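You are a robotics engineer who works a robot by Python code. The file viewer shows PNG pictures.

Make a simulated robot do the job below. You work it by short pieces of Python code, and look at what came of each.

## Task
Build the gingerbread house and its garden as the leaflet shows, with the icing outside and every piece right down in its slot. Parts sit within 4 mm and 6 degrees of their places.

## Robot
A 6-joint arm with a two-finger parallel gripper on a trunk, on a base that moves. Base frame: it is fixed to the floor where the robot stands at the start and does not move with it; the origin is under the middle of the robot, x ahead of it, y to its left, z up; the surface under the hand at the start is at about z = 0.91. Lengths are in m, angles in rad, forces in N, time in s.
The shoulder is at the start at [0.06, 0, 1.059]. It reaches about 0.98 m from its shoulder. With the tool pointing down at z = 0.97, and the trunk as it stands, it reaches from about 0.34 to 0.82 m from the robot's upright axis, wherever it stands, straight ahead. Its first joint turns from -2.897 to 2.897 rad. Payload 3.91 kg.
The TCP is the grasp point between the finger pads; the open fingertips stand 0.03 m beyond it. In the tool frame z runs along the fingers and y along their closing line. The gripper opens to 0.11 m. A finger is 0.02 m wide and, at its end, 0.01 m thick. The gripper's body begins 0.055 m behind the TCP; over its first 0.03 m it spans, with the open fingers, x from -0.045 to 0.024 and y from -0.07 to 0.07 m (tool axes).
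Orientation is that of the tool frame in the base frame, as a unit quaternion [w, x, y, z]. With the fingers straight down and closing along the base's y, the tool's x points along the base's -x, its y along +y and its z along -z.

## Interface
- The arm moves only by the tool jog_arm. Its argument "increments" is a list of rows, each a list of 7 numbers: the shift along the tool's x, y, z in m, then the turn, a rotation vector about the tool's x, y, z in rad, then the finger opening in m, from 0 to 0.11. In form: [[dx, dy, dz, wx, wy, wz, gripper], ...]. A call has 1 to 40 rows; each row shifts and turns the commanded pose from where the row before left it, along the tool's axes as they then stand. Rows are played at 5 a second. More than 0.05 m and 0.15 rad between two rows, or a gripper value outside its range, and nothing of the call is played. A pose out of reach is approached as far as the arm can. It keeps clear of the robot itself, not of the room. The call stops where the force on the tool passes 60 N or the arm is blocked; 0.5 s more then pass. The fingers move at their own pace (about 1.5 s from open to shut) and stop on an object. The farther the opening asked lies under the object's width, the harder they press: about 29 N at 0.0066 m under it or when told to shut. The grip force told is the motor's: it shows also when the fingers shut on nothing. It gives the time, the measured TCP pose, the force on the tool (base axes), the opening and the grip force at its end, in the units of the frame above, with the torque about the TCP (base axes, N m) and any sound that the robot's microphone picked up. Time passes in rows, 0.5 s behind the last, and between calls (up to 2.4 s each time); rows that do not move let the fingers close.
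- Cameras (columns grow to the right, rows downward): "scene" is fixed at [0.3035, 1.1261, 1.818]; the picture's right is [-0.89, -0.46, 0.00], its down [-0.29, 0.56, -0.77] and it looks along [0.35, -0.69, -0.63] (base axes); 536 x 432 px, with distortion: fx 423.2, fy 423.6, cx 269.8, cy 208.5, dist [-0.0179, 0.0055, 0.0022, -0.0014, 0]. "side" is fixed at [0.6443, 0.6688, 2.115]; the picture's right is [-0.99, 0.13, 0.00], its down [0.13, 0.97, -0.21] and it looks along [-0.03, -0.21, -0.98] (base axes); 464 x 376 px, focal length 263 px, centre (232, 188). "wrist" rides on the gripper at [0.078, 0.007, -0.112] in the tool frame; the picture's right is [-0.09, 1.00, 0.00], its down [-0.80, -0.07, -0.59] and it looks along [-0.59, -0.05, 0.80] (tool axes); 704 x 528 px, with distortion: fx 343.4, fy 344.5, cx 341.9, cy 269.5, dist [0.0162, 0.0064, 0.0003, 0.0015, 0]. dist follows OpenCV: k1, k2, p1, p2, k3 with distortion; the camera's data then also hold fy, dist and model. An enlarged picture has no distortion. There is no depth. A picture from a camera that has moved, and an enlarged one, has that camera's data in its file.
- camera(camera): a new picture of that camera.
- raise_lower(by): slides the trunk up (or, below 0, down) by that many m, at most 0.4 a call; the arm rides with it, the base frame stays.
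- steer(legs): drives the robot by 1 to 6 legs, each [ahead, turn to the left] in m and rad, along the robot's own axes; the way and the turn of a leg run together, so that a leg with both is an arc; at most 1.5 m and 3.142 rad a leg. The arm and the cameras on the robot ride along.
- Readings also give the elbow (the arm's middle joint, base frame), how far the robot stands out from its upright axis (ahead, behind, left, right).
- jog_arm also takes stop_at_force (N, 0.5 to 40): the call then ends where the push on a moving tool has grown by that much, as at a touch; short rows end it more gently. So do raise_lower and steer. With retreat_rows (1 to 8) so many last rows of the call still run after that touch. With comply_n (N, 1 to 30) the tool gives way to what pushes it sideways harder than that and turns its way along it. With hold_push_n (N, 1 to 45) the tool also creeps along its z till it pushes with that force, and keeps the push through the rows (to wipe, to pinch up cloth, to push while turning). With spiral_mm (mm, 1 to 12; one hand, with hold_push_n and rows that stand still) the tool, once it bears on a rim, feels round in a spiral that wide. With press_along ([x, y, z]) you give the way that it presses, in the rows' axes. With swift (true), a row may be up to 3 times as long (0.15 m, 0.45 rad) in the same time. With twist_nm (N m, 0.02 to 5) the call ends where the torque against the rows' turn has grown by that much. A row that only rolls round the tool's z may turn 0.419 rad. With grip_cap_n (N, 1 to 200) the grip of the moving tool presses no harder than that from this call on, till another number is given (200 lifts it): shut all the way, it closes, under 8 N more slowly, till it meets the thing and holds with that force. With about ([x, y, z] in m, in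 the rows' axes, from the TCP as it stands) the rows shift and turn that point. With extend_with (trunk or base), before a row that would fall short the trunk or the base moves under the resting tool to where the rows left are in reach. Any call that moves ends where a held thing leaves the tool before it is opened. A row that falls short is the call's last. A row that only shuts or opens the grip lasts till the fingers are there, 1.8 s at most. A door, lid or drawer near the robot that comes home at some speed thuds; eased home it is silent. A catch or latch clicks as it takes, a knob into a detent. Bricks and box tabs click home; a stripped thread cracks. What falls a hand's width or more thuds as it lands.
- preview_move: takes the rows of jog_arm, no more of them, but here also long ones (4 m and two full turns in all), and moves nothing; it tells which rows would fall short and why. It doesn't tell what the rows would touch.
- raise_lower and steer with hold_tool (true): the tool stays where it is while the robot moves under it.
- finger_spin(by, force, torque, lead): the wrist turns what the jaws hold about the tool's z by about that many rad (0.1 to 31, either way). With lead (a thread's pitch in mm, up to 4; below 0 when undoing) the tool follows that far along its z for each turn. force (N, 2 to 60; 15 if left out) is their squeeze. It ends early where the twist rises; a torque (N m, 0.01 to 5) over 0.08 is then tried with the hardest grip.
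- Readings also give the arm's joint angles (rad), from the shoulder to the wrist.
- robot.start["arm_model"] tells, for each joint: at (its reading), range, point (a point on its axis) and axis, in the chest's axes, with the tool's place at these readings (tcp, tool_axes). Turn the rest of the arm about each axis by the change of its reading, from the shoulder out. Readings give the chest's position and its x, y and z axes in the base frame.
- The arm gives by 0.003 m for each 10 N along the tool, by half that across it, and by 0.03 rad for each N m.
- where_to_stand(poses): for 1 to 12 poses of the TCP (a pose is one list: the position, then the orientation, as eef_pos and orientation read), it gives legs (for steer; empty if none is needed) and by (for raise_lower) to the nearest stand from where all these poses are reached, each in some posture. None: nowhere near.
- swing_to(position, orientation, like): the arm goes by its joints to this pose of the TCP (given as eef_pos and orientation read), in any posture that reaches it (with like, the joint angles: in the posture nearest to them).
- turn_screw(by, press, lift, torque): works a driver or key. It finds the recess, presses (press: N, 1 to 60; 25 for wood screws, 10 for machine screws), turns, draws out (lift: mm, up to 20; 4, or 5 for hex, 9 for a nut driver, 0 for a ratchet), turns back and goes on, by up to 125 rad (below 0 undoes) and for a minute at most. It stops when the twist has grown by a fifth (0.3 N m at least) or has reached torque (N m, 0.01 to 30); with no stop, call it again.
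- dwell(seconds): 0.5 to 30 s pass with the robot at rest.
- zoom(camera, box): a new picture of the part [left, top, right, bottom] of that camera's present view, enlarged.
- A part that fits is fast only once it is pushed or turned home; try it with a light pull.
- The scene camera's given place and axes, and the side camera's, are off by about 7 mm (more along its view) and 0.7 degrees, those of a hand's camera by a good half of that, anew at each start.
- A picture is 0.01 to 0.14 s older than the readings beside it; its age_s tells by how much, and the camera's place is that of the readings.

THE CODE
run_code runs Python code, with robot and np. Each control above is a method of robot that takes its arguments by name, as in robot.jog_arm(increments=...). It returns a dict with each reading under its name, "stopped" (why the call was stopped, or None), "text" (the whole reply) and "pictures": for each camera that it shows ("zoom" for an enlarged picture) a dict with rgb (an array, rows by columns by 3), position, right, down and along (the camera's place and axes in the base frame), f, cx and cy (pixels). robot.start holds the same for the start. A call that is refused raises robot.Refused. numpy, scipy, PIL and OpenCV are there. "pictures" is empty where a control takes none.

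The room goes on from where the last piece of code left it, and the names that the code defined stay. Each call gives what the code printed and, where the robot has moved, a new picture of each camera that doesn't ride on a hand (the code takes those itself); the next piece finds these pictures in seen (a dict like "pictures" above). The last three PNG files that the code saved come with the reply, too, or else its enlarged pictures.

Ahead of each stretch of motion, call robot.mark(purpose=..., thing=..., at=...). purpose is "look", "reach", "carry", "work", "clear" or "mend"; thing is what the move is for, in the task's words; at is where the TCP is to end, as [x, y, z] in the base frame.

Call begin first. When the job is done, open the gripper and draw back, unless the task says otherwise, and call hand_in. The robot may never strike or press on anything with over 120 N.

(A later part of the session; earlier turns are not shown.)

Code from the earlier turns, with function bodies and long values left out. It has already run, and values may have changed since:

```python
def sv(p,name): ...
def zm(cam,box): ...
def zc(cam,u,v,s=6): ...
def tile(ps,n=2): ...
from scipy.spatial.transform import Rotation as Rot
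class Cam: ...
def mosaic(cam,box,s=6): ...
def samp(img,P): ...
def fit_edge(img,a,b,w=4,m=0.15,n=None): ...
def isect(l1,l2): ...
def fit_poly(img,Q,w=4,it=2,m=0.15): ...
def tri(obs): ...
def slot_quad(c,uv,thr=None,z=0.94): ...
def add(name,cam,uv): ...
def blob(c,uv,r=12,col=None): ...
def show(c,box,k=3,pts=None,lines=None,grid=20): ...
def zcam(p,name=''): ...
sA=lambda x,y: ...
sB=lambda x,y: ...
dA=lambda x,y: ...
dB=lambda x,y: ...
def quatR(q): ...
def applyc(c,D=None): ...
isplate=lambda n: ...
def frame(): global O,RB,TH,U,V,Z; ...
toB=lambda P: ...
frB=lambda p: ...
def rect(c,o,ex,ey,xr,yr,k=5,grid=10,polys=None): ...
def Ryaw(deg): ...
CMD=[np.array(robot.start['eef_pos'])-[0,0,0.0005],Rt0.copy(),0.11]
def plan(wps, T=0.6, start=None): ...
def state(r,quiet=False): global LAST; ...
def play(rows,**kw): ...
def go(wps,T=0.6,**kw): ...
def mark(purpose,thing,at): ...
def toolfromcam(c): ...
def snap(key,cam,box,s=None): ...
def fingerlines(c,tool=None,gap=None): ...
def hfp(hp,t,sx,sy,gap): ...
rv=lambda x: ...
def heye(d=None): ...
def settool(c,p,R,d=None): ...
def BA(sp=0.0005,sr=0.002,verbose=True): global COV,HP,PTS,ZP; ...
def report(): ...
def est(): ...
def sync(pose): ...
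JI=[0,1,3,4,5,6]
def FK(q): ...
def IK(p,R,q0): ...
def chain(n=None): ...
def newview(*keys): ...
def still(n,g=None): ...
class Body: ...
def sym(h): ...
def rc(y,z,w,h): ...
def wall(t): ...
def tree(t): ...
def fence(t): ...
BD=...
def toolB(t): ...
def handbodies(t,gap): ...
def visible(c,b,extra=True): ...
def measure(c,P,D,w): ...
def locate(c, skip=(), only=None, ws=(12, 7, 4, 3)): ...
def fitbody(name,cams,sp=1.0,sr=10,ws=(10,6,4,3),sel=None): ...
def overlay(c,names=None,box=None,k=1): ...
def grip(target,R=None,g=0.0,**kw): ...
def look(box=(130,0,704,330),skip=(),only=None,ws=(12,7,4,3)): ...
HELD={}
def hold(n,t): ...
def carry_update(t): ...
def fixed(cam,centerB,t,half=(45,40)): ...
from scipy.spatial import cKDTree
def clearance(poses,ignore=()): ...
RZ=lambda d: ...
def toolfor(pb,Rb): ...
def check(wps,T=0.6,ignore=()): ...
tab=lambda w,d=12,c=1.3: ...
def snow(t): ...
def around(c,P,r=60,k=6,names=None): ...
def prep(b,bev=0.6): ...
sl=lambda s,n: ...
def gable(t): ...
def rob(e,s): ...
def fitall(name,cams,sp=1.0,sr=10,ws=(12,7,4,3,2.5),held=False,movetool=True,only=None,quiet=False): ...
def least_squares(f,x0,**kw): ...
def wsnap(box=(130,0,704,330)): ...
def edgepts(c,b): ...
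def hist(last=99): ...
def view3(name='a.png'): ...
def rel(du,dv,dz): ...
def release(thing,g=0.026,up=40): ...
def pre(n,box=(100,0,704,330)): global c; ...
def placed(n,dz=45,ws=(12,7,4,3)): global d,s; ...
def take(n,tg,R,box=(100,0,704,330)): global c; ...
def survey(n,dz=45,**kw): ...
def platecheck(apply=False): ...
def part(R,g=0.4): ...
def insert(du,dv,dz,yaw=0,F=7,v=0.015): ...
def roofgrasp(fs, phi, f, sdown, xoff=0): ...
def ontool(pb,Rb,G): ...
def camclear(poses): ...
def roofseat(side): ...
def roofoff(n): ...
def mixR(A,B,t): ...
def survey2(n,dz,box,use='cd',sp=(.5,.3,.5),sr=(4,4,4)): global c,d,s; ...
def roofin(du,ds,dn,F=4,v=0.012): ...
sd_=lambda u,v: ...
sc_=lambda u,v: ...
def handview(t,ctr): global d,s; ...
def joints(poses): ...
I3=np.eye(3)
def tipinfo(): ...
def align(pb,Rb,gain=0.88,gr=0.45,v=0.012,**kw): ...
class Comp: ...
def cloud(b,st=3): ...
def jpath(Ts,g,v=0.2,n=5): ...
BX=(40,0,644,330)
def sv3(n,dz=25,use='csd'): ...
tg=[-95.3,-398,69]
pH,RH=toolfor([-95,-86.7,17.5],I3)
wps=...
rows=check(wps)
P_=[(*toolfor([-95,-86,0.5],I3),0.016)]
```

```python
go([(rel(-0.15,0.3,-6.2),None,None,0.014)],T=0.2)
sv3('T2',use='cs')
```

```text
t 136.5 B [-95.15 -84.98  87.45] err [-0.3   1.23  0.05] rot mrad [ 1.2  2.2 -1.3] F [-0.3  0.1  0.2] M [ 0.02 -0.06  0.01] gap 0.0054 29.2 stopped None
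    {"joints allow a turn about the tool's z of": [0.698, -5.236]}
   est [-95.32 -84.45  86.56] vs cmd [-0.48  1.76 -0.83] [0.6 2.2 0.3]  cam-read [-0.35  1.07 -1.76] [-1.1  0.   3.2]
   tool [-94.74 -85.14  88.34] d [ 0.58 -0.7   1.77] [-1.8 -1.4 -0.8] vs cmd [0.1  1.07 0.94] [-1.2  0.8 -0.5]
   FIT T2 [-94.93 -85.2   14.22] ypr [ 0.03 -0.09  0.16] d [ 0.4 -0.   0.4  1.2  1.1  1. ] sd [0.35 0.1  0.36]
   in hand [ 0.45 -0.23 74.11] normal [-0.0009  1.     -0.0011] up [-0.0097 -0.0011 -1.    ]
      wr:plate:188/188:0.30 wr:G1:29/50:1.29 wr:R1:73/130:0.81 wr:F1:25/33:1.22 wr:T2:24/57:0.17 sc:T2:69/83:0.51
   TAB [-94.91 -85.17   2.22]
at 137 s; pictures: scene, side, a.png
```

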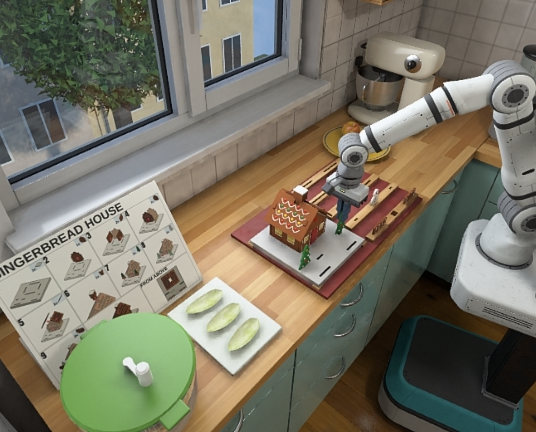

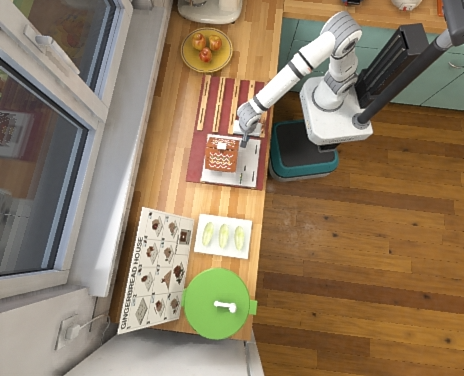

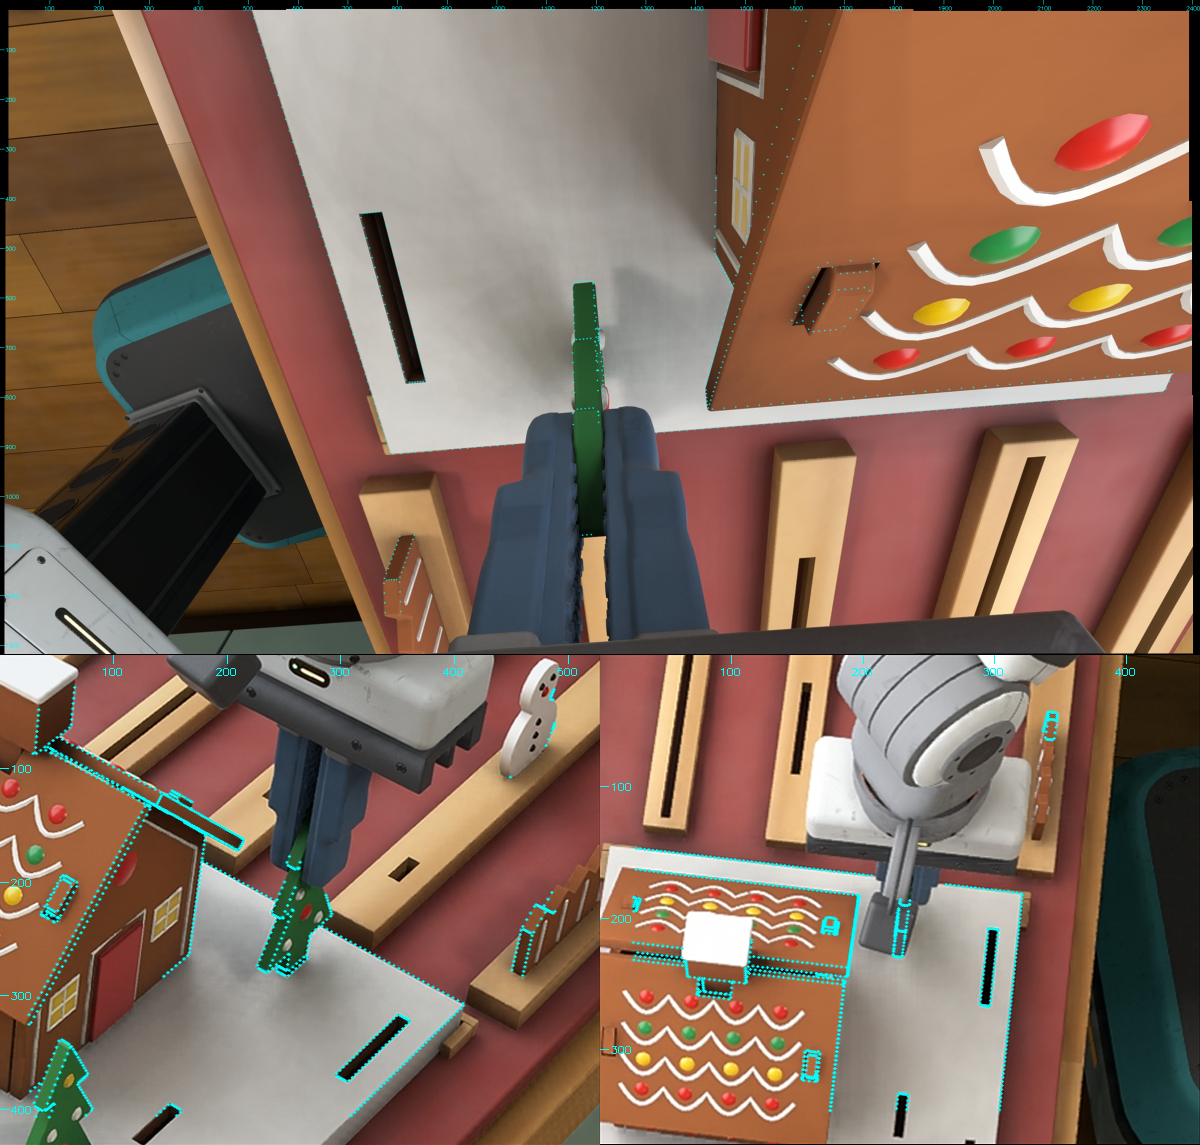

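```python
insert(0,-0.6,15.8,F=6)
sv3('T2',use='cs')
```

```text
t 138.9 B [-95.33 -85.86  74.35] err [-0.59 -0.11  1.81] rot mrad [ 2.4  1.4 -0.8] F [-0.   0.4  1.2] M [0.02 0.04 0.03] gap 0.0054 29.6 stopped stopped in row 8: the force on the tool changed by as much as was asked; the commanded pose now lies on the row's line, as far along as the tool got
    {"joints allow a turn about the tool's z of": [0.698, -5.236], 'stopped in row 8': "the force on the tool changed by as much as was asked; the commanded pose now lies on the row's line, as far along as the tool got"}
   est [-95.1  -85.69  74.43] vs cmd [0.23 0.17 0.09] [-0.3 -1.   0.1]  cam-read [0.47 0.34 0.18] [-0.5 -1.9  0.2]
   tool [-94.9  -85.93  75.02] d [ 0.2  -0.25  0.59] [-1.6 -0.4  0.7] vs cmd [ 0.43 -0.07  0.67] [-1.9 -1.4  0.8]
   FIT T2 [-95.11 -85.79   0.89] ypr [ 0.04 -0.08  0.26] d [ 0.5 -0.1  0.4  1.3  2.2  0.8] sd [0.34 0.1  0.38]
   in hand [ 0.61 -0.25 74.13] normal [-0.0007  1.     -0.0009] up [-0.0108 -0.0009 -0.9999]
      wr:plate:176/176:0.19 wr:G1:28/53:0.26 wr:R1:59/125:0.72 wr:F1:20/29:1.27 wr:T2:22/58:0.24 sc:T2:67/82:0.46
   TAB [-95.09 -85.74 -11.11]
at 139 s; pictures: scene, side, a.png
```

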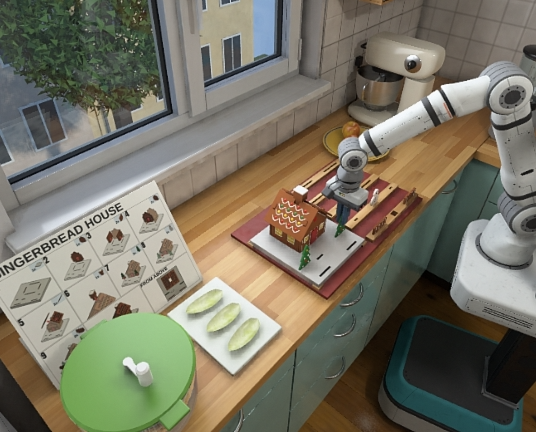

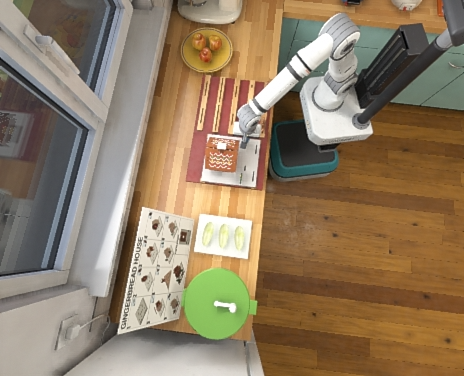

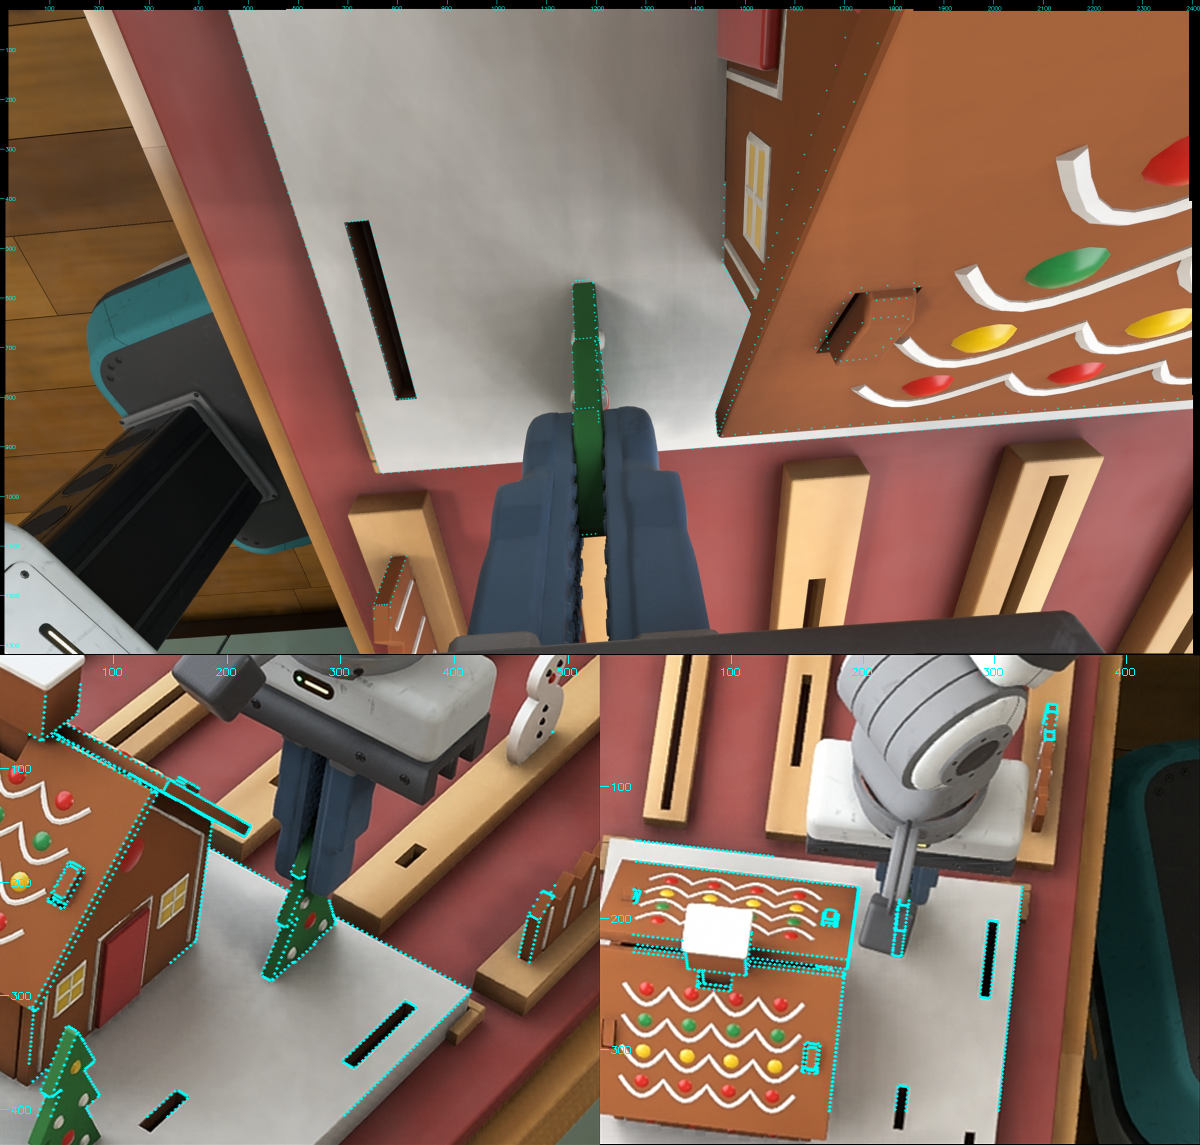

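```python
release('right tree',g=0.014); sync(est())
keep=BD['S'].p.copy()
for phi in (0,10,15,20):
    G=roofgrasp(1,phi,-2,-39); T=ontool([-108,32,0.5],I3,G); H=handbodies(T,0.016)
    out=[]
    for n in ['R2','R1','G1','T1','CH']:
        tr=cKDTree(BD[n].w(cloud(BD[n],2))); out.append((n,[int(tr.query(h.w(cloud(h,3)))[0].min()) for h in H]))
    print(phi,out,IK(*T,np.array(LAST['joint angles'])[JI]).round(2))
```

```text
t 139.6 B [-95.24 -85.83  74.15] err [-0.34  0.1  -0.87] rot mrad [ 1.9  1.4 -0.8] F [-0.1  0.1 -0.2] M [ 0.01  0.01 -0.01] gap 0.0148 0.0 stopped None
    {'mean force': [-0.15, 0.02, 0.18], "joints allow a turn about the tool's z of": [0.698, -5.236]}
   est [-95.04 -85.62  74.19] vs cmd [-0.14  0.31 -0.83] [ 1.5  0.5 -0.8]  cam-read [0.4  0.42 0.1 ] [-0.7 -1.6  0.1]
0 [('R2', [47, 15, 0, 20, 46]), ('R1', [51, 25, 6, 19, 46]), ('G1', [57, 24, 0, 29, 49]), ('T1', [32, 26, 53, 91, 101]), ('CH', [99, 67, 16, 69, 47])] [-0.61  0.55  1.57 -0.    1.02  2.43]
10 [('R2', [47, 15, 5, 20, 52]), ('R1', [58, 38, 21, 19, 53]), ('G1', [57, 24, 11, 30, 56]), ('T1', [31, 26, 41, 80, 91]), ('CH', [101, 71, 21, 69, 49])] [-0.65  0.63  1.45 -0.12  1.2   2.52]
15 [('R2', [47, 15, 10, 20, 56]), ('R1', [63, 45, 28, 22, 59]), ('G1', [57, 24, 16, 31, 61]), ('T1', [31, 25, 35, 74, 87]), ('CH', [103, 74, 26, 69, 51])] [-0.67  0.67  1.38 -0.16  1.3   2.55]
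20 [('R2', [47, 15, 16, 23, 61]), ('R1', [67, 51, 36, 27, 66]), ('G1', [57, 24, 19, 34, 67]), ('T1', [29, 23, 30, 69, 84]), ('CH', [106, 77, 31, 71, 56])] [-0.69  0.72  1.32 -0.21  1.39  2.58]
at 140 s; pictures: scene, side
```

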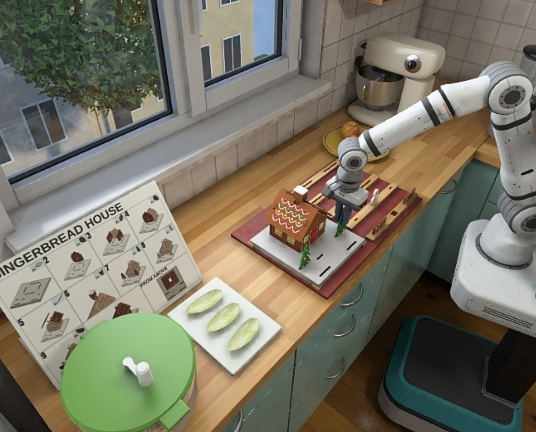

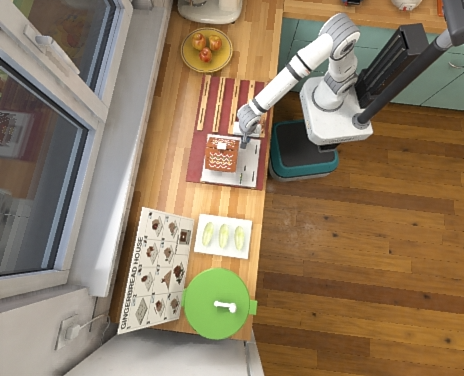

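```python
for n,b in BD.items():
    print(n, np.round(b.p,1), (Rot.from_matrix(b.R).as_rotvec()*180/np.pi).round(1))
print(toolB(CMD[:2]))
print(LAST['joint angles'])
```

```text
plate [ 0.  0. -8.] [-69.3 -69.3 -69.3]
G1 [-55.4  -0.3   0.7] [ 0.2 -0.  -0.2]
G2 [54.6  0.5  0.5] [  0.1   0.6 179.8]
R1 [ -0.9  -3.1 131.7] [-35.4  35.2  84.9]
R2 [  0.2   2.4 131.2] [ 35.8  36.  -84.7]
W1 [ -0.5 -56.6   0.6] [ 0.2 -0.6 90.2]
W2 [-0.4 57.4  0.7] [  0.7   0.4 -89.7]
T1 [-95.4  86.2   0.8] [ 0.7  0.6 -0.6]
T2 [-95.1 -85.8   0.9] [ 0.3 -0.1  0. ]
S [ -95.  -282.9   -4.7] [ 0.   0.1 -0.7]
F1 [-170.  -188.    -5.3] [-0.   0.1 -0.2]
F2 [-170.  -382.8   -5.3] [-0.   0.1 -0.2]
rk0 [  0.    0.  -10.6] [-69.3 -69.3 -69.3]
rk1 [  0.    0.  -10.6] [-69.3 -69.3 -69.3]
rk2 [  0.    0.  -10.6] [-69.3 -69.3 -69.3]
rk3 [  0.    0.  -10.6] [-69.3 -69.3 -69.3]
rk4 [  0.    0.  -10.6] [-69.3 -69.3 -69.3]
door [-60.   0.   0.] [0. 0. 0.]
CH [ -1.   -1.6 134. ] [-0.3 -0.3  0.4]
(array([-95.0357, -85.6242,  74.1927]), array([[-0.0006,  1.    , -0.0001],
       [ 1.    ,  0.0006, -0.0048],
       [-0.0048, -0.0001, -1.    ]]))
[-0.436, 0.396, 0.0, 1.822, -0.005, 0.927, 2.26]
at 140 s; pictures: none, as the robot has not moved
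```

```python
c=wsnap(BX); placed('T2',30,ws=(14,10,6,4))
from PIL import Image
z=robot.zoom(camera='scene',box=[200,110,380,255])['pictures']['zoom']; Image.fromarray(z['rgb']).save('c.png')
sv(overlay(c,k=0.4),'a.png')
import os; print([f for f in os.listdir('.') if f.endswith('png')], os.getcwd())
b=BD['S']; print({k:(v if not hasattr(v,'shape') or v.size<100 else v.shape) for k,v in b.__dict__.items()})
```

```text
est [-95.04 -85.62  74.19] vs cmd [0. 0. 0.] [0. 0. 0.]  cam-read [0.4  0.42 0.1 ] [-0.7 -1.6  0.1]
   FIT T2 [-95.32 -85.74   0.69] ypr [-0.31  0.58  0.31] d [-0.2  0.  -0.2  1.  11.6 -6.1] sd [0.23 0.37 0.38]
      sc:T2:93/108:0.33 si:T2:41/83:0.83
['a.png', 'c.png', 'b.png'] /workdir/runs/start0
{'hx': 2.7, 'p': array([ -95.0184, -282.9459,   -4.6839]), 'R': array([[ 0.9999,  0.012 ,  0.0011],
       [-0.012 ,  0.9999, -0.0002],
       [-0.0011,  0.0001,  1.    ]]), 'use': True, 'polys': [array([[ 11.7   , -12.    ],
       [ 13.    , -10.7   ],
       [ 13.    ,   0.    ],
       [ 15.7   ,   0.    ],
       [ 19.5456,   7.886 ],
       [ 20.8   ,  15.    ],
       [ 19.5456,  22.114 ],
       [ 15.9337,  28.37  ],
       [  8.7905,  33.8512],
       [ 11.2583,  39.2   ],
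       [ 12.9505,  44.567 ],
       [ 12.216 ,  50.1463],
       [  9.1924,  54.8924],
       [  4.8699,  57.7534],
       [  0.    ,  58.7   ],
       [ -4.8699,  57.7534],
       [ -9.1924,  54.8924],
       [-12.216 ,  50.1463],
       [-12.9505,  44.567 ],
       [-11.2583,  39.2   ],
       [ -8.7905,  33.8512],
       [-15.9337,  28.37  ],
       [-19.5456,  22.114 ],
       [-20.8   ,  15.    ],
       [-19.5456,   7.886 ],
       [-15.7   ,   0.    ],
       [-13.    ,   0.    ],
       [-13.    , -10.7   ],
       [-11.7   , -12.    ]])], 'lo': array([-21.8, -13. ]), 'hi': array([21.8, 59.7]), 'mask': (583, 350), 'E': [(array([ -2.7,  11.7, -12. ]), array([ -2.7,  13. , -10.7])), (array([  2.7,  11.7, -12. ]), array([  2.7,  13. , -10.7])), (array([ -2.7,  11.7, -12. ]), array([  2.7,  11.7, -12. ])), (array([ -2.7,  13. , -10.7]), array([-2.7, 13. ,  0. ])), (array([  2.7,  13. , -10.7]), array([ 2.7, 13. ,  0. ])), (array([ -2.7,  13. , -10.7]), array([  2.7,  13. , -10.7])), (array([-2.7, 13. ,  0. ]), array([-2.7, 15.7,  0. ])), (array([ 2.7, 13. ,  0. ]), array([ 2.7, 15.7,  0. ])), (array([-2.7, 13. ,  0. ]), array([ 2.7, 13. ,  0. ])), (array([-2.7, 15.7,  0. ]), array([-2.7   , 19.5456,  7.886 ])), (array([ 2.7, 15.7,  0. ]), array([ 2.7   , 19.5456,  7.886 ])), (array([-2.7, 15.7,  0. ]), array([ 2.7, 15.7,  0. ])), (array([-2.7   , 19.5456,  7.886 ]), array([-2.7, 20.8, 15. ])), (array([ 2.7   , 19.5456,  7.886 ]), array([ 2.7, 20.8, 15. ])), (array([-2.7, 20.8, 15. ]), array([-2.7   , 19.5456, 22.114 ])), (array([ 2.7, 20.8, 15. ]), array([ 2.7   , 19.5456, 22.114 ])), (array([-2.7   , 19.5456, 22.114 ]), array([-2.7   , 15.9337, 28.37  ])), (array([ 2.7   , 19.5456, 22.114 ]), array([ 2.7   , 15.9337, 28.37  ])), (array([-2.7   , 15.9337, 28.37  ]),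 array([-2.7   ,  8.7905, 33.8512])), (array([ 2.7   , 15.9337, 28.37  ]), array([ 2.7   ,  8.7905, 33.8512])), (array([-2.7   ,  8.7905, 33.8512]), array([-2.7   , 11.2583, 39.2   ])), (array([ 2.7   ,  8.7905, 33.8512]), array([ 2.7   , 11.2583, 39.2   ])), (array([-2.7   ,  8.7905, 33.8512]), array([ 2.7   ,  8.7905, 33.8512])), (array([-2.7   , 11.2583, 39.2   ]), array([-2.7   , 12.9505, 44.567 ])), (array([ 2.7   , 11.2583, 39.2   ]), array([ 2.7   , 12.9505, 44.567 ])), (array([-2.7   , 12.9505, 44.567 ]), array([-2.7   , 12.216 , 50.1463])), (array([ 2.7   , 12.9505, 44.567 ]), array([ 2.7   , 12.216 , 50.1463])), (array([-2.7   , 12.216 , 50.1463]), array([-2.7   ,  9.1924, 54.8924])), (array([ 2.7   , 12.216 , 50.1463]), array([ 2.7   ,  9.1924, 54.8924])), (array([-2.7   ,  9.1924, 54.8924]), array([-2.7   ,  4.8699, 57.7534])), (array([ 2.7   ,  9.1924, 54.8924]), array([ 2.7   ,  4.8699, 57.7534])), (array([-2.7   ,  4.8699, 57.7534]), array([-2.7,  0. , 58.7])), (array([ 2.7   ,  4.8699, 57.7534]), array([ 2.7,  0. , 58.7])), (array([-2.7,  0. , 58.7]), array([-2.7   , -4.8699, 57.7534])), (array([ 2.7,  0. , 58.7]), array([ 2.7   , -4.8699, 57.7534])), (array([-2.7   , -4.8699, 57.7534]), array([-2.7   , -9.1924, 54.8924])), (array([ 2.7   , -4.8699, 57.7534]), array([ 2.7   , -9.1924, 54.8924])), (array([-2.7   , -9.1924, 54.8924]), array([ -2.7   , -12.216 ,  50.1463])), (array([ 2.7   , -9.1924, 54.8924]), array([  2.7   , -12.216 ,  50.1463])), (array([ -2.7   , -12.216 ,  50.1463]), array([ -2.7   , -12.9505,  44.567 ])), (array([  2.7   , -12.216 ,  50.1463]), array([  2.7   , -12.9505,  44.567 ])), (array([ -2.7   , -12.9505,  44.567 ]), array([ -2.7   , -11.2583,  39.2   ])), (array([  2.7   , -12.9505,  44.567 ]), array([  2.7   , -11.2583,  39.2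   ])), (array([ -2.7   , -11.2583,  39.2   ]), array([-2.7   , -8.7905, 33.8512])), (array([  2.7   , -11.2583,  39.2   ]), array([ 2.7   , -8.7905, 33.8512])), (array([-2.7   , -8.7905, 33.8512]), array([ -2.7   , -15.9337,  28.37  ])), (array([ 2.7   , -8.7905, 33.8512]), array([  2.7   , -15.9337,  28.37  ])), (array([-2.7   , -8.7905, 33.8512]), array([ 2.7   , -8.7905, 33.8512])), (array([ -2.7   , -15.9337,  28.37  ]), array([ -2.7   , -19.5456,  22.114 ])), (array([  2.7   , -15.9337,  28.37  ]), array([  2.7   , -19.5456,  22.114 ])), (array([ -2.7   , -19.5456,  22.114 ]), array([ -2.7, -20.8,  15. ])), (array([  2.7   , -19.5456,  22.114 ]), array([  2.7, -20.8,  15. ])), (array([ -2.7, -20.8,  15. ]), array([ -2.7   , -19.5456,   7.886 ])), (array([  2.7, -20.8,  15. ]), array([  2.7   , -19.5456,   7.886 ])), (array([ -2.7   , -19.5456,   7.886 ]), array([ -2.7, -15.7,   0. ])), (array([  2.7   , -19.5456,   7.886 ]), array([  2.7, -15.7,   0. ])), (array([ -2.7, -15.7,   0. ]), array([ -2.7, -13. ,   0. ])), (array([  2.7, -15.7,   0. ]), array([  2.7, -13. ,   0. ])), (array([ -2.7, -15.7,   0. ]), array([  2.7, -15.7,   0. ])), (array([ -2.7, -13. ,   0. ]), array([ -2.7, -13. , -10.7])), (array([  2.7, -13. ,   0. ]), array([  2.7, -13. , -10.7])), (array([ -2.7, -13. ,   0. ]), array([  2.7, -13. ,   0. ])), (array([ -2.7, -13. , -10.7]), array([ -2.7, -11.7, -12. ])), (array([  2.7, -13. , -10.7]), array([  2.7, -11.7, -12. ])), (array([ -2.7, -13. , -10.7]), array([  2.7, -13. , -10.7])), (array([ -2.7, -11.7, -12. ]), array([ -2.7,  11.7, -12. ])), (array([  2.7, -11.7, -12. ]), array([  2.7,  11.7, -12. ])), (array([ -2.7, -11.7, -12. ]), array([  2.7, -11.7, -12. ]))], 'P': (316, 3), 'D': (316, 3), 'N': (316, 3), 'out': (316,), 'bev': 0.6, 'both':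 True}
at 140 s; pictures: b.png, c.png, a.png
```

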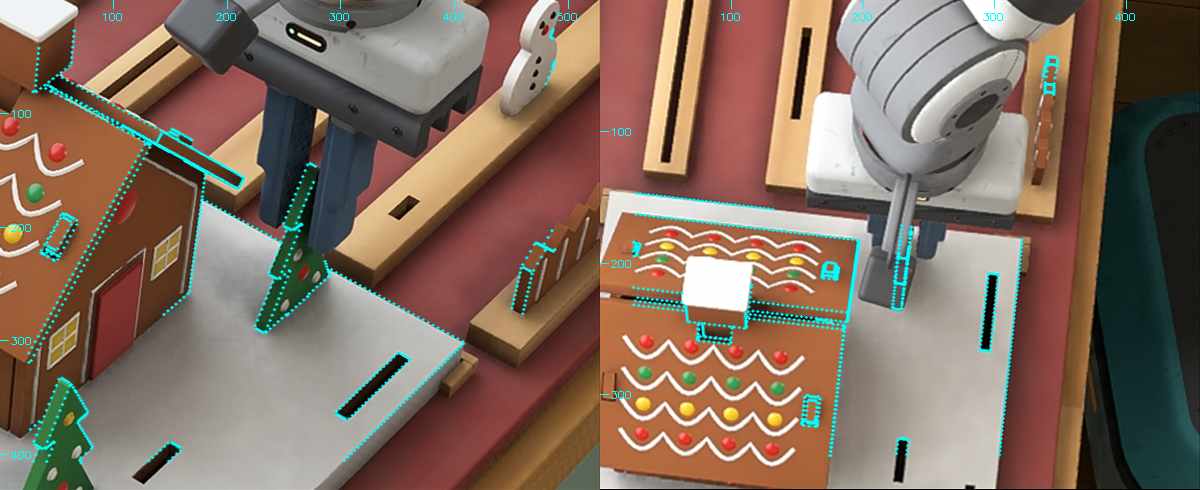

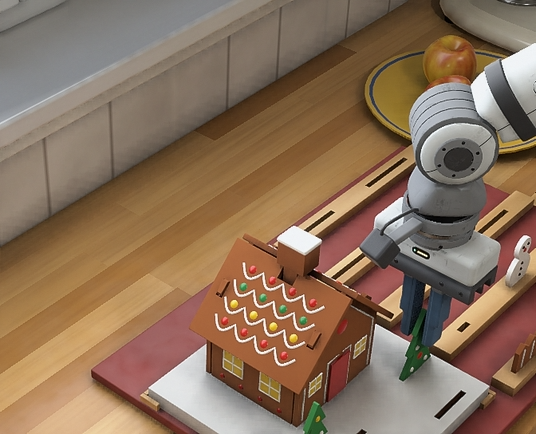

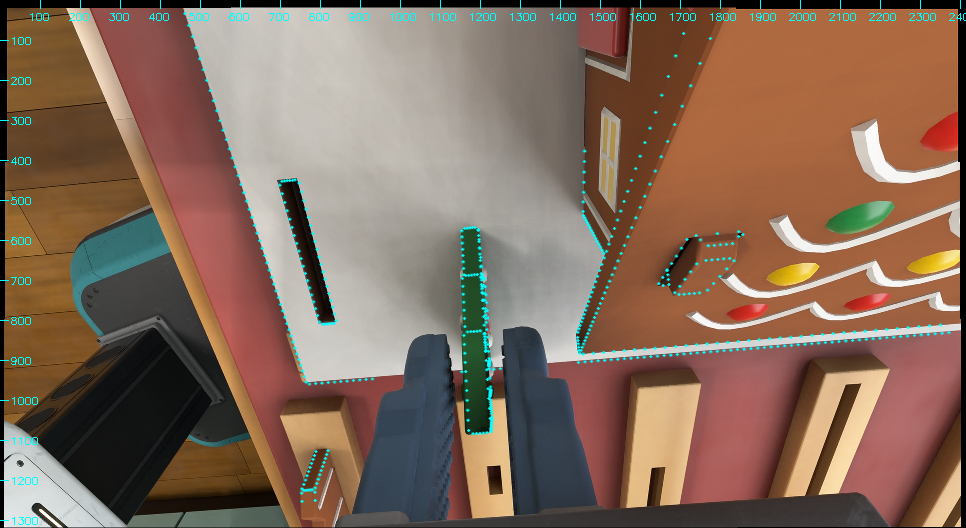

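```python
G=roofgrasp(1,20,-2,-39)
pG,RG=ontool([-95.3,-283,-5],I3,G)
print(toB(pG), RB.T@RG)
R0=CMD[1].copy()
up=lambda mm: np.array([0,0,mm/1000])
wps=[(rel(0,0,48),None,0.018,0.12),(frB([-96,-150,132]),mixR(R0,RG,0.35),0.026,0.2),(pG+up(55),RG,0.026,0.2),(pG+up(23),None,None,0.12),(pG,None,0.018,0.06)]
rows=check(wps); camclear(plan(wps)[1]); joints(plan(wps)[1])
ce=BD['S'].w([0,0,30]); s=fixed('scene',ce,c.tool,(22,18)); sv(s.img,'a.png')
```

```text
[ -95.3    -274.7394   62.1908] [[-0.      1.      0.    ]
 [ 0.9397  0.     -0.342 ]
 [-0.342   0.     -0.9397]]
14 rows; clear: /3T2 /4T2 /4T2 /15T2 /42T2 /- /- /46S /29S /13S /8S /6S /5S /5S
every row is in reach
cam clear 44.0
j5 [-0.   -0.   -0.01 -0.04 -0.08 -0.14 -0.21 -0.27 -0.32 -0.35 -0.36 -0.37 -0.37 -0.37]
j6 [0.94 0.96 1.   1.05 1.09 1.11 1.12 1.12 1.1  1.07 1.03 1.   0.99 0.99]
max step [0.04 0.03 0.05 0.07 0.05 0.02]
at 140 s; pictures: scene, side, a.png
```

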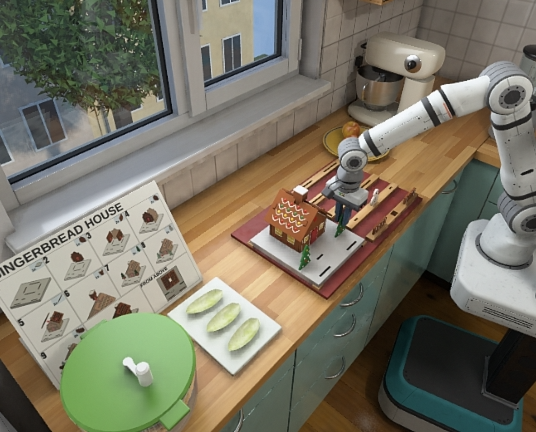

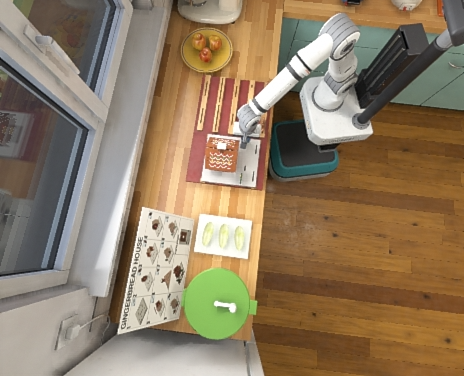

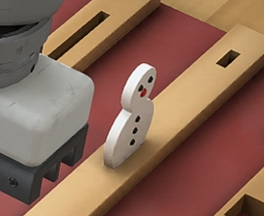

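```python
mark('reach','snowman',pG); r=play(rows+still(1,0.018)); pre('S',box=BX); placed('T2',30,ws=(14,10,6,4))
fitall('S',[c],sp=1.0,sr=10); sv(overlay(c,k=0.45),'a.png')
```

```text
t 143.1 B [ -95.83 -275.97   63.85] err [-0.53 -1.23  1.65] rot mrad [-1.1  5.   3. ] F [-0.9 -0.1 -0.5] M [-0.03 -0.01  0.01] gap 0.0176 0.0 stopped None
    {"joints allow a turn about the tool's z of": [0.698, -5.236]}
   est [ -95.98 -276.04   63.4 ] vs cmd [-0.68 -1.3   1.21] [-1.7  4.4  1.8]  cam-read [-0.31 -0.15 -0.88] [-1.2 -1.2 -2.5]
   tool [ -95.73 -275.83   63.35] d [ 0.25  0.21 -0.05] [ 0.2 -1.  -1.6] vs cmd [-0.43 -1.09  1.16] [-1.5  3.4  0.2]
      wr:S:75/138:0.35 wr:F1:24/47:0.41 wr:F2:51/58:0.57
   FIT T2 [-95.25 -85.87   0.32] ypr [-0.74  0.63  0.94] d [ 0.1 -0.1 -0.4 11.   0.7 -7.7] sd [0.22 0.32 0.31]
      sc:T2:128/143:0.38 si:T2:106/129:0.46
   tool [ -95.9  -275.38   63.33] d [ 0.08  0.66 -0.07] [ 0.5 -0.1  0.2] vs cmd [-0.17  0.45 -0.02] [0.3 0.9 1.8]
   FIT S [ -95.22 -282.65   -4.85] ypr [-0.36  0.13 -0.01] d [-0.2  0.3 -0.2 -0.3  1.2  5.7] sd [0.28 0.76 0.62]
      wr:F1:24/47:0.83 wr:F2:54/58:0.45 wr:S:75/138:0.21
at 143 s; pictures: scene, side, b.png, a.png
```

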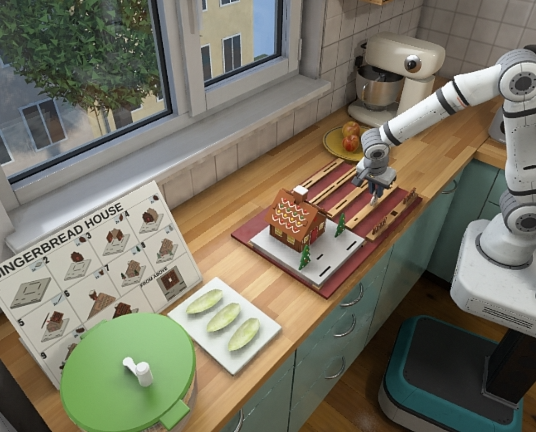

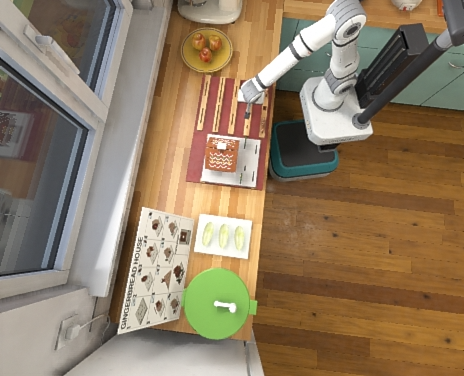

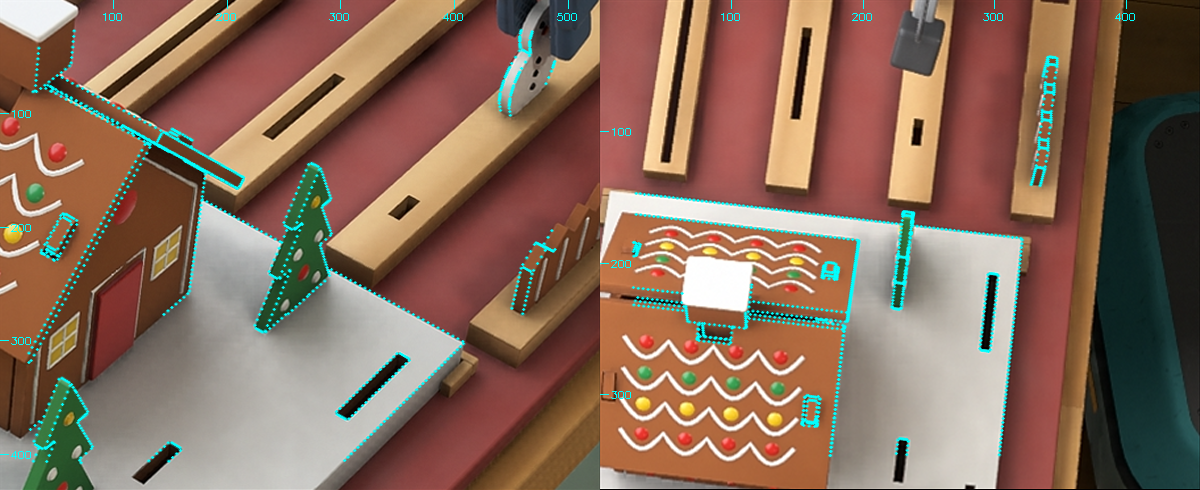

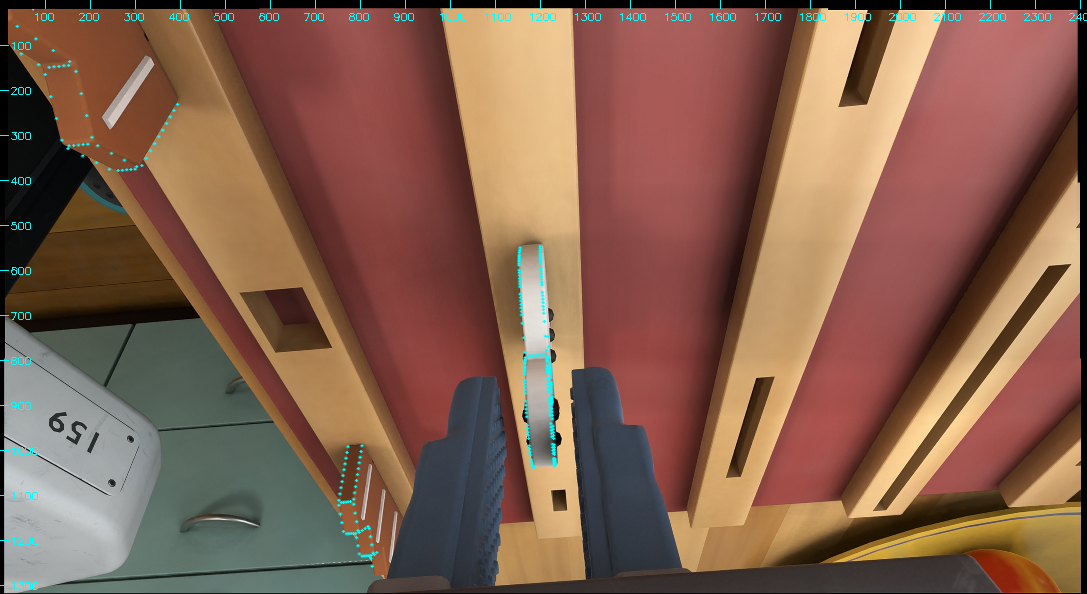

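```python
sync(c.tool); take('S',[-95.35,-275.0,62.3],part(RG,0.3),box=BX); H0=dict(HELD)
pH,RH=toolfor([-108,32,17.5],I3)
P=lambda u,v,z: toolfor([u,v,z],I3)[0]
wps=[(rel(0,0,20),None,0,0.05),(P(-108,-255,48),RH,0,0.14),(P(-130,-170,58),RH,0,0.2),(P(-132,-40,58),RH,0,0.2),(P(-112,26,45),RH,0,0.16),(P(-108,32,32),RH,0,0.1),(pH,RH,0,0.05)]
rows=check(wps); camclear(plan(wps)[1]); joints(plan(wps)[1])
clearance([(P(-108,32,0.5),RH,0.0)])
```

```text
t 144.4 B [ -94.71 -275.88   61.85] err [ 0.64 -0.88 -0.45] rot mrad [-1.4 -0.  -0.9] F [ 0.8 -0.1 -0.7] M [ 0.02 -0.06  0.  ] gap 0.0052 28.9 stopped None
    {'mean force': [0.81, -0.2, -0.09], "joints allow a turn about the tool's z of": [0.698, -5.236]}
   est [ -94.99 -275.38   61.49] vs cmd [ 0.36 -0.38 -0.81] [-0.   0.5 -0.4]  cam-read [-0.56  1.01 -0.7 ] [2.8 1.  0.9]
   tool [ -94.69 -275.23   61.46] d [ 0.3   0.15 -0.03] [-0.2 -0.4 -0.6] vs cmd [ 0.66 -0.23 -0.84] [-0.2  0.1 -1. ]
   FIT S [ -95.31 -282.65   -4.84] ypr [-0.27  0.16 -0.  ] d [-0.1 -0.   0.   0.2  0.4  1.6] sd [0.17 0.23 0.24]
      wr:F1:25/45:0.39 wr:F2:57/67:0.65 wr:S:55/87:0.27
   held S [15.77 -0.41 64.83] normal [-0.0048  1.      0.0014] up [-0.343  -0.0004 -0.9393]
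17 rows; clear: 0rk3/35rk3 1rk3/40rk3 4rk3/49rk3 17rk3/- 31rk3/- 42rk3/- 44F1/- 40F1/58R1 31T2/33T2 31T2/27T2 32T2/30R2 40plate/32CH 32plate/25CH 22plate/23R2 12plate/20R2 7plate/20R2 6plate/20R2
every row is in reach
cam clear 56.0
j5 [-0.37 -0.37 -0.36 -0.35 -0.33 -0.31 -0.29 -0.27 -0.25 -0.24 -0.22 -0.21 -0.21 -0.21 -0.21 -0.21 -0.21]
j6 [0.99 1.   1.03 1.07 1.11 1.16 1.2  1.24 1.28 1.33 1.37 1.41 1.44 1.45 1.44 1.43 1.43]
max step [0.07 0.07 0.11 0.02 0.05 0.05]
1 rows; clear: 1plate/15R2
at 144 s; pictures: scene, side, a.png
```

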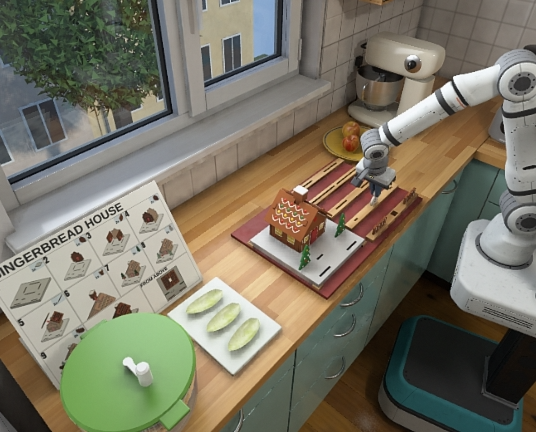

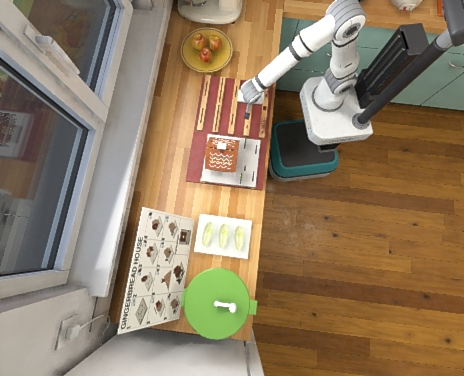

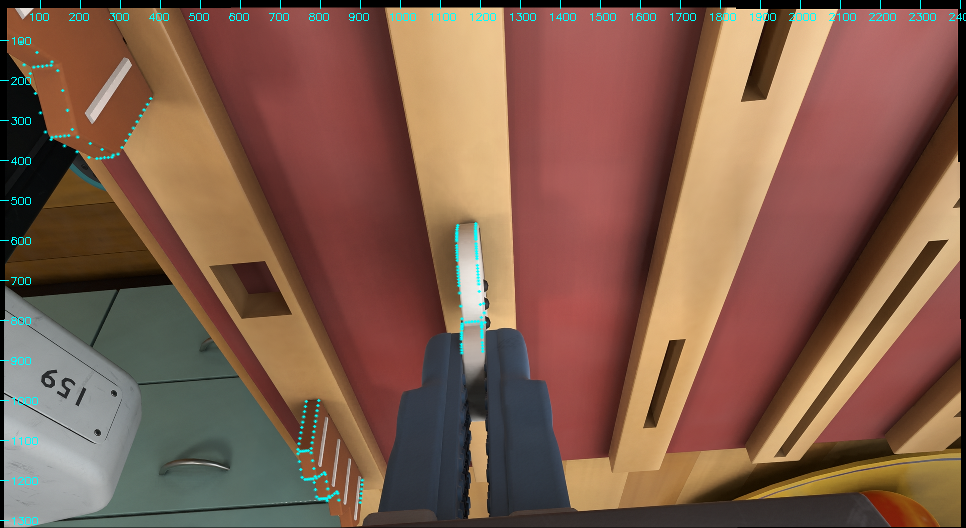

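```python
mark('carry','snowman',P(-108,32,0.5)); r=play(rows+still(1)); sv3('S',25)
```

```text
t 148.2 B [-108.54   40.64   84.05] err [-0.94  1.21  0.24] rot mrad [ 1.9  0.2 -4. ] F [ 0.3 -0.8  0.4] M [-0.01  0.02  0.  ] gap 0.0052 29.8 stopped None
    {"joints allow a turn about the tool's z of": [0.349, -5.585]}
   est [-108.19   40.54   83.85] vs cmd [-0.59  1.11  0.05] [ 2.   0.1 -3.2]  cam-read [ 0.69 -0.19 -0.38] [ 0.2 -0.1  1.8]
   tool [-107.75   40.73   84.94] d [0.44 0.18 1.09] [-0.4 -0.2 -1.1] vs cmd [-0.15  1.3   1.14] [ 1.7 -0.  -4.3]
   FIT S [-108.25   34.18   19.09] ypr [-0.26  0.12  0.26] d [ 0.4  0.  -0.6  2.   2.9 -0.5] sd [0.24 0.08 0.42]
   in hand [16.33 -0.48 64.13] normal [-0.0043  1.      0.0034] up [-0.3457  0.0017 -0.9383]
      wr:plate:177/178:0.20 wr:G1:78/105:1.29 wr:R2:55/87:1.89 wr:W2:30/31:1.77 wr:T1:31/55:0.76 wr:S:51/97:0.49 sc:S:109/112:0.65
   TAB [-108.28   34.23    7.09]
at 148 s; pictures: scene, side, a.png
```

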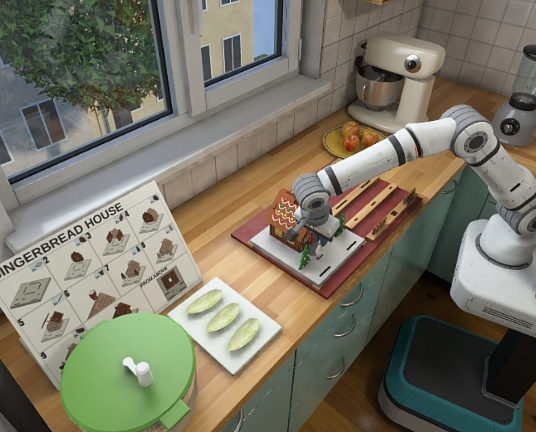

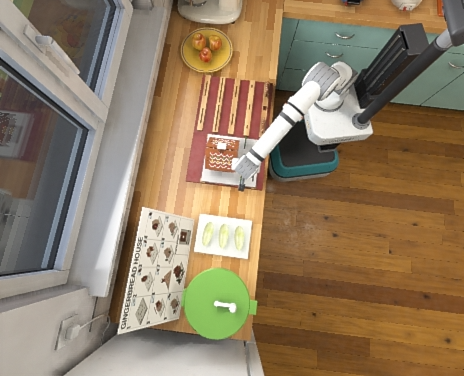

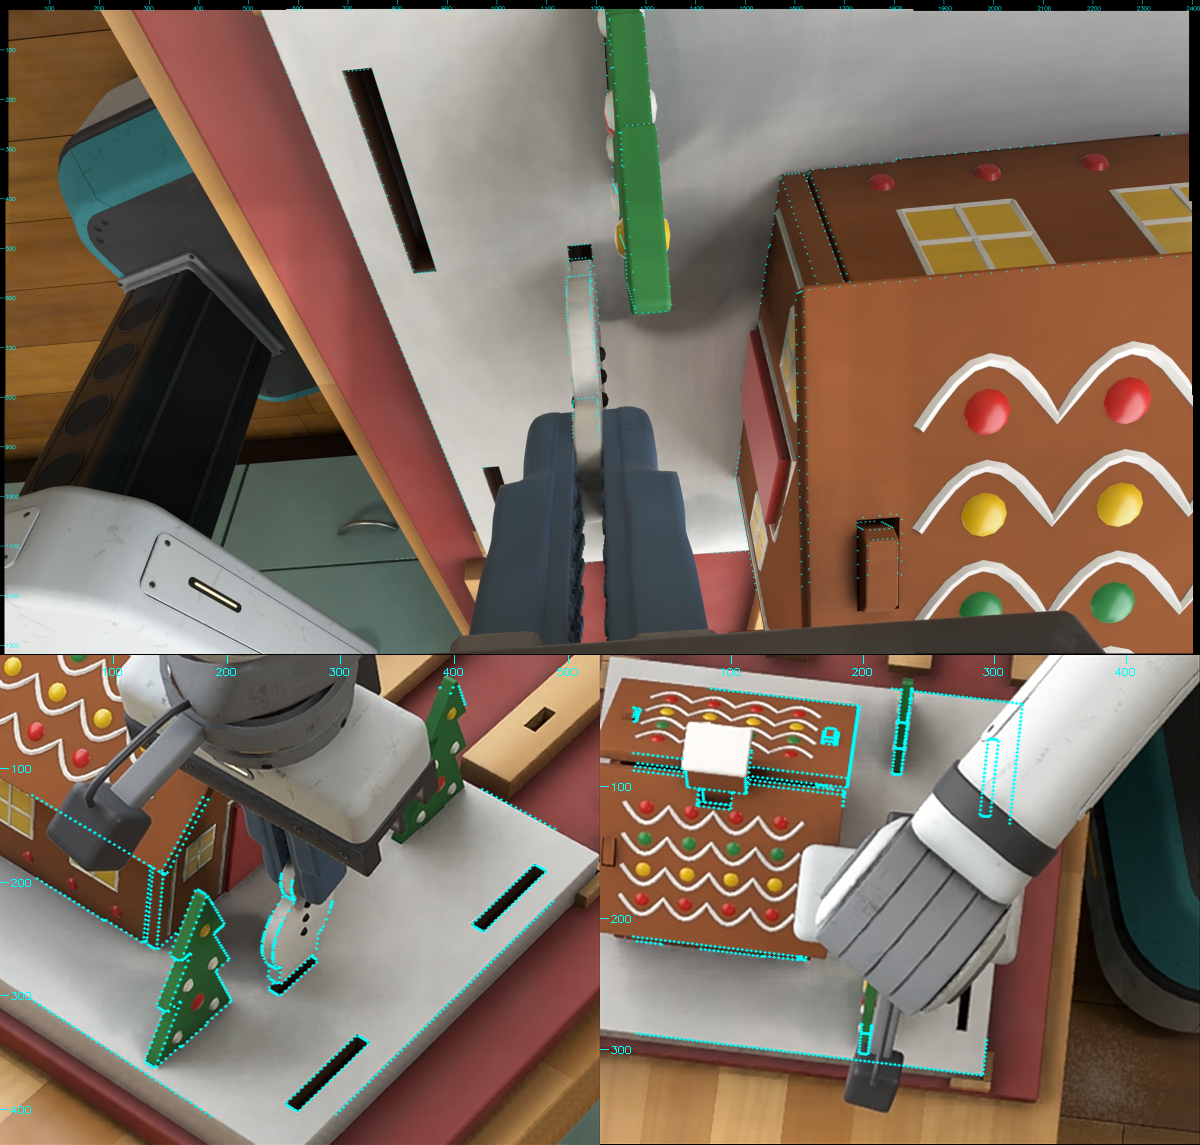

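```python
def crop(cam,ptB,half,k):
    uv=cam.proj(frB(ptB)); x0,y0=int(uv[0]-half[0]),int(uv[1]-half[1]); x0=max(x0,0); y0=max(y0,0)
    import cv2
    im=cv2.resize(np.ascontiguousarray(cam.img[y0:y0+2*half[1],x0:x0+2*half[0]]).astype(np.uint8),None,fx=k,fy=k,interpolation=cv2.INTER_CUBIC); im2=im.copy()
    for n,o in BD.items():
        if not o.use: continue
        Pp,D,W=edgepts(cam,o)
        if len(Pp)<1: continue
        for q in cam.proj(frB(o.w(Pp))):
            cv2.circle(im2,(int(round((q[0]-x0+0.5)*k-0.5)),int(round((q[1]-y0+0.5)*k-0.5))),1,(0,255,255) if n in HELD else (255,0,0),-1)
    return im,im2
a1,a2=crop(s,[-108,34,12],(50,50),6); b1,b2=crop(c,[-108,45,5],(100,100),3)
sv(np.vstack([np.hstack([a1,a2]),np.hstack([b1,b2])]),'a.png')
print([np.round(p,1).tolist() for p in BD['plate'].polys])
```

```text
[[[-165.0, -115.0], [85.0, -115.0], [85.0, 115.0], [-165.0, 115.0]], [[51.9, -40.4], [58.1, -40.4], [58.1, 40.4], [51.9, 40.4]], [[-58.1, -40.4], [-51.9, -40.4], [-51.9, 40.4], [-58.1, 40.4]], [[-30.4, -60.1], [30.4, -60.1], [30.4, -53.9], [-30.4, -53.9]], [[-30.4, 53.9], [30.4, 53.9], [30.4, 60.1], [-30.4, 60.1]], [[-98.1, -94.4], [-91.9, -94.4], [-91.9, -77.6], [-98.1, -77.6]], [[-111.1, 18.6], [-104.9, 18.6], [-104.9, 45.4], [-111.1, 45.4]], [[-98.1, 77.6], [-91.9, 77.6], [-91.9, 94.4], [-98.1, 94.4]], [[-153.1, -90.4], [-146.9, -90.4], [-146.9, -41.6], [-153.1, -41.6]], [[-153.1, 41.6], [-146.9, 41.6], [-146.9, 90.4], [-153.1, 90.4]]]
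at 148 s; pictures: a.png
```

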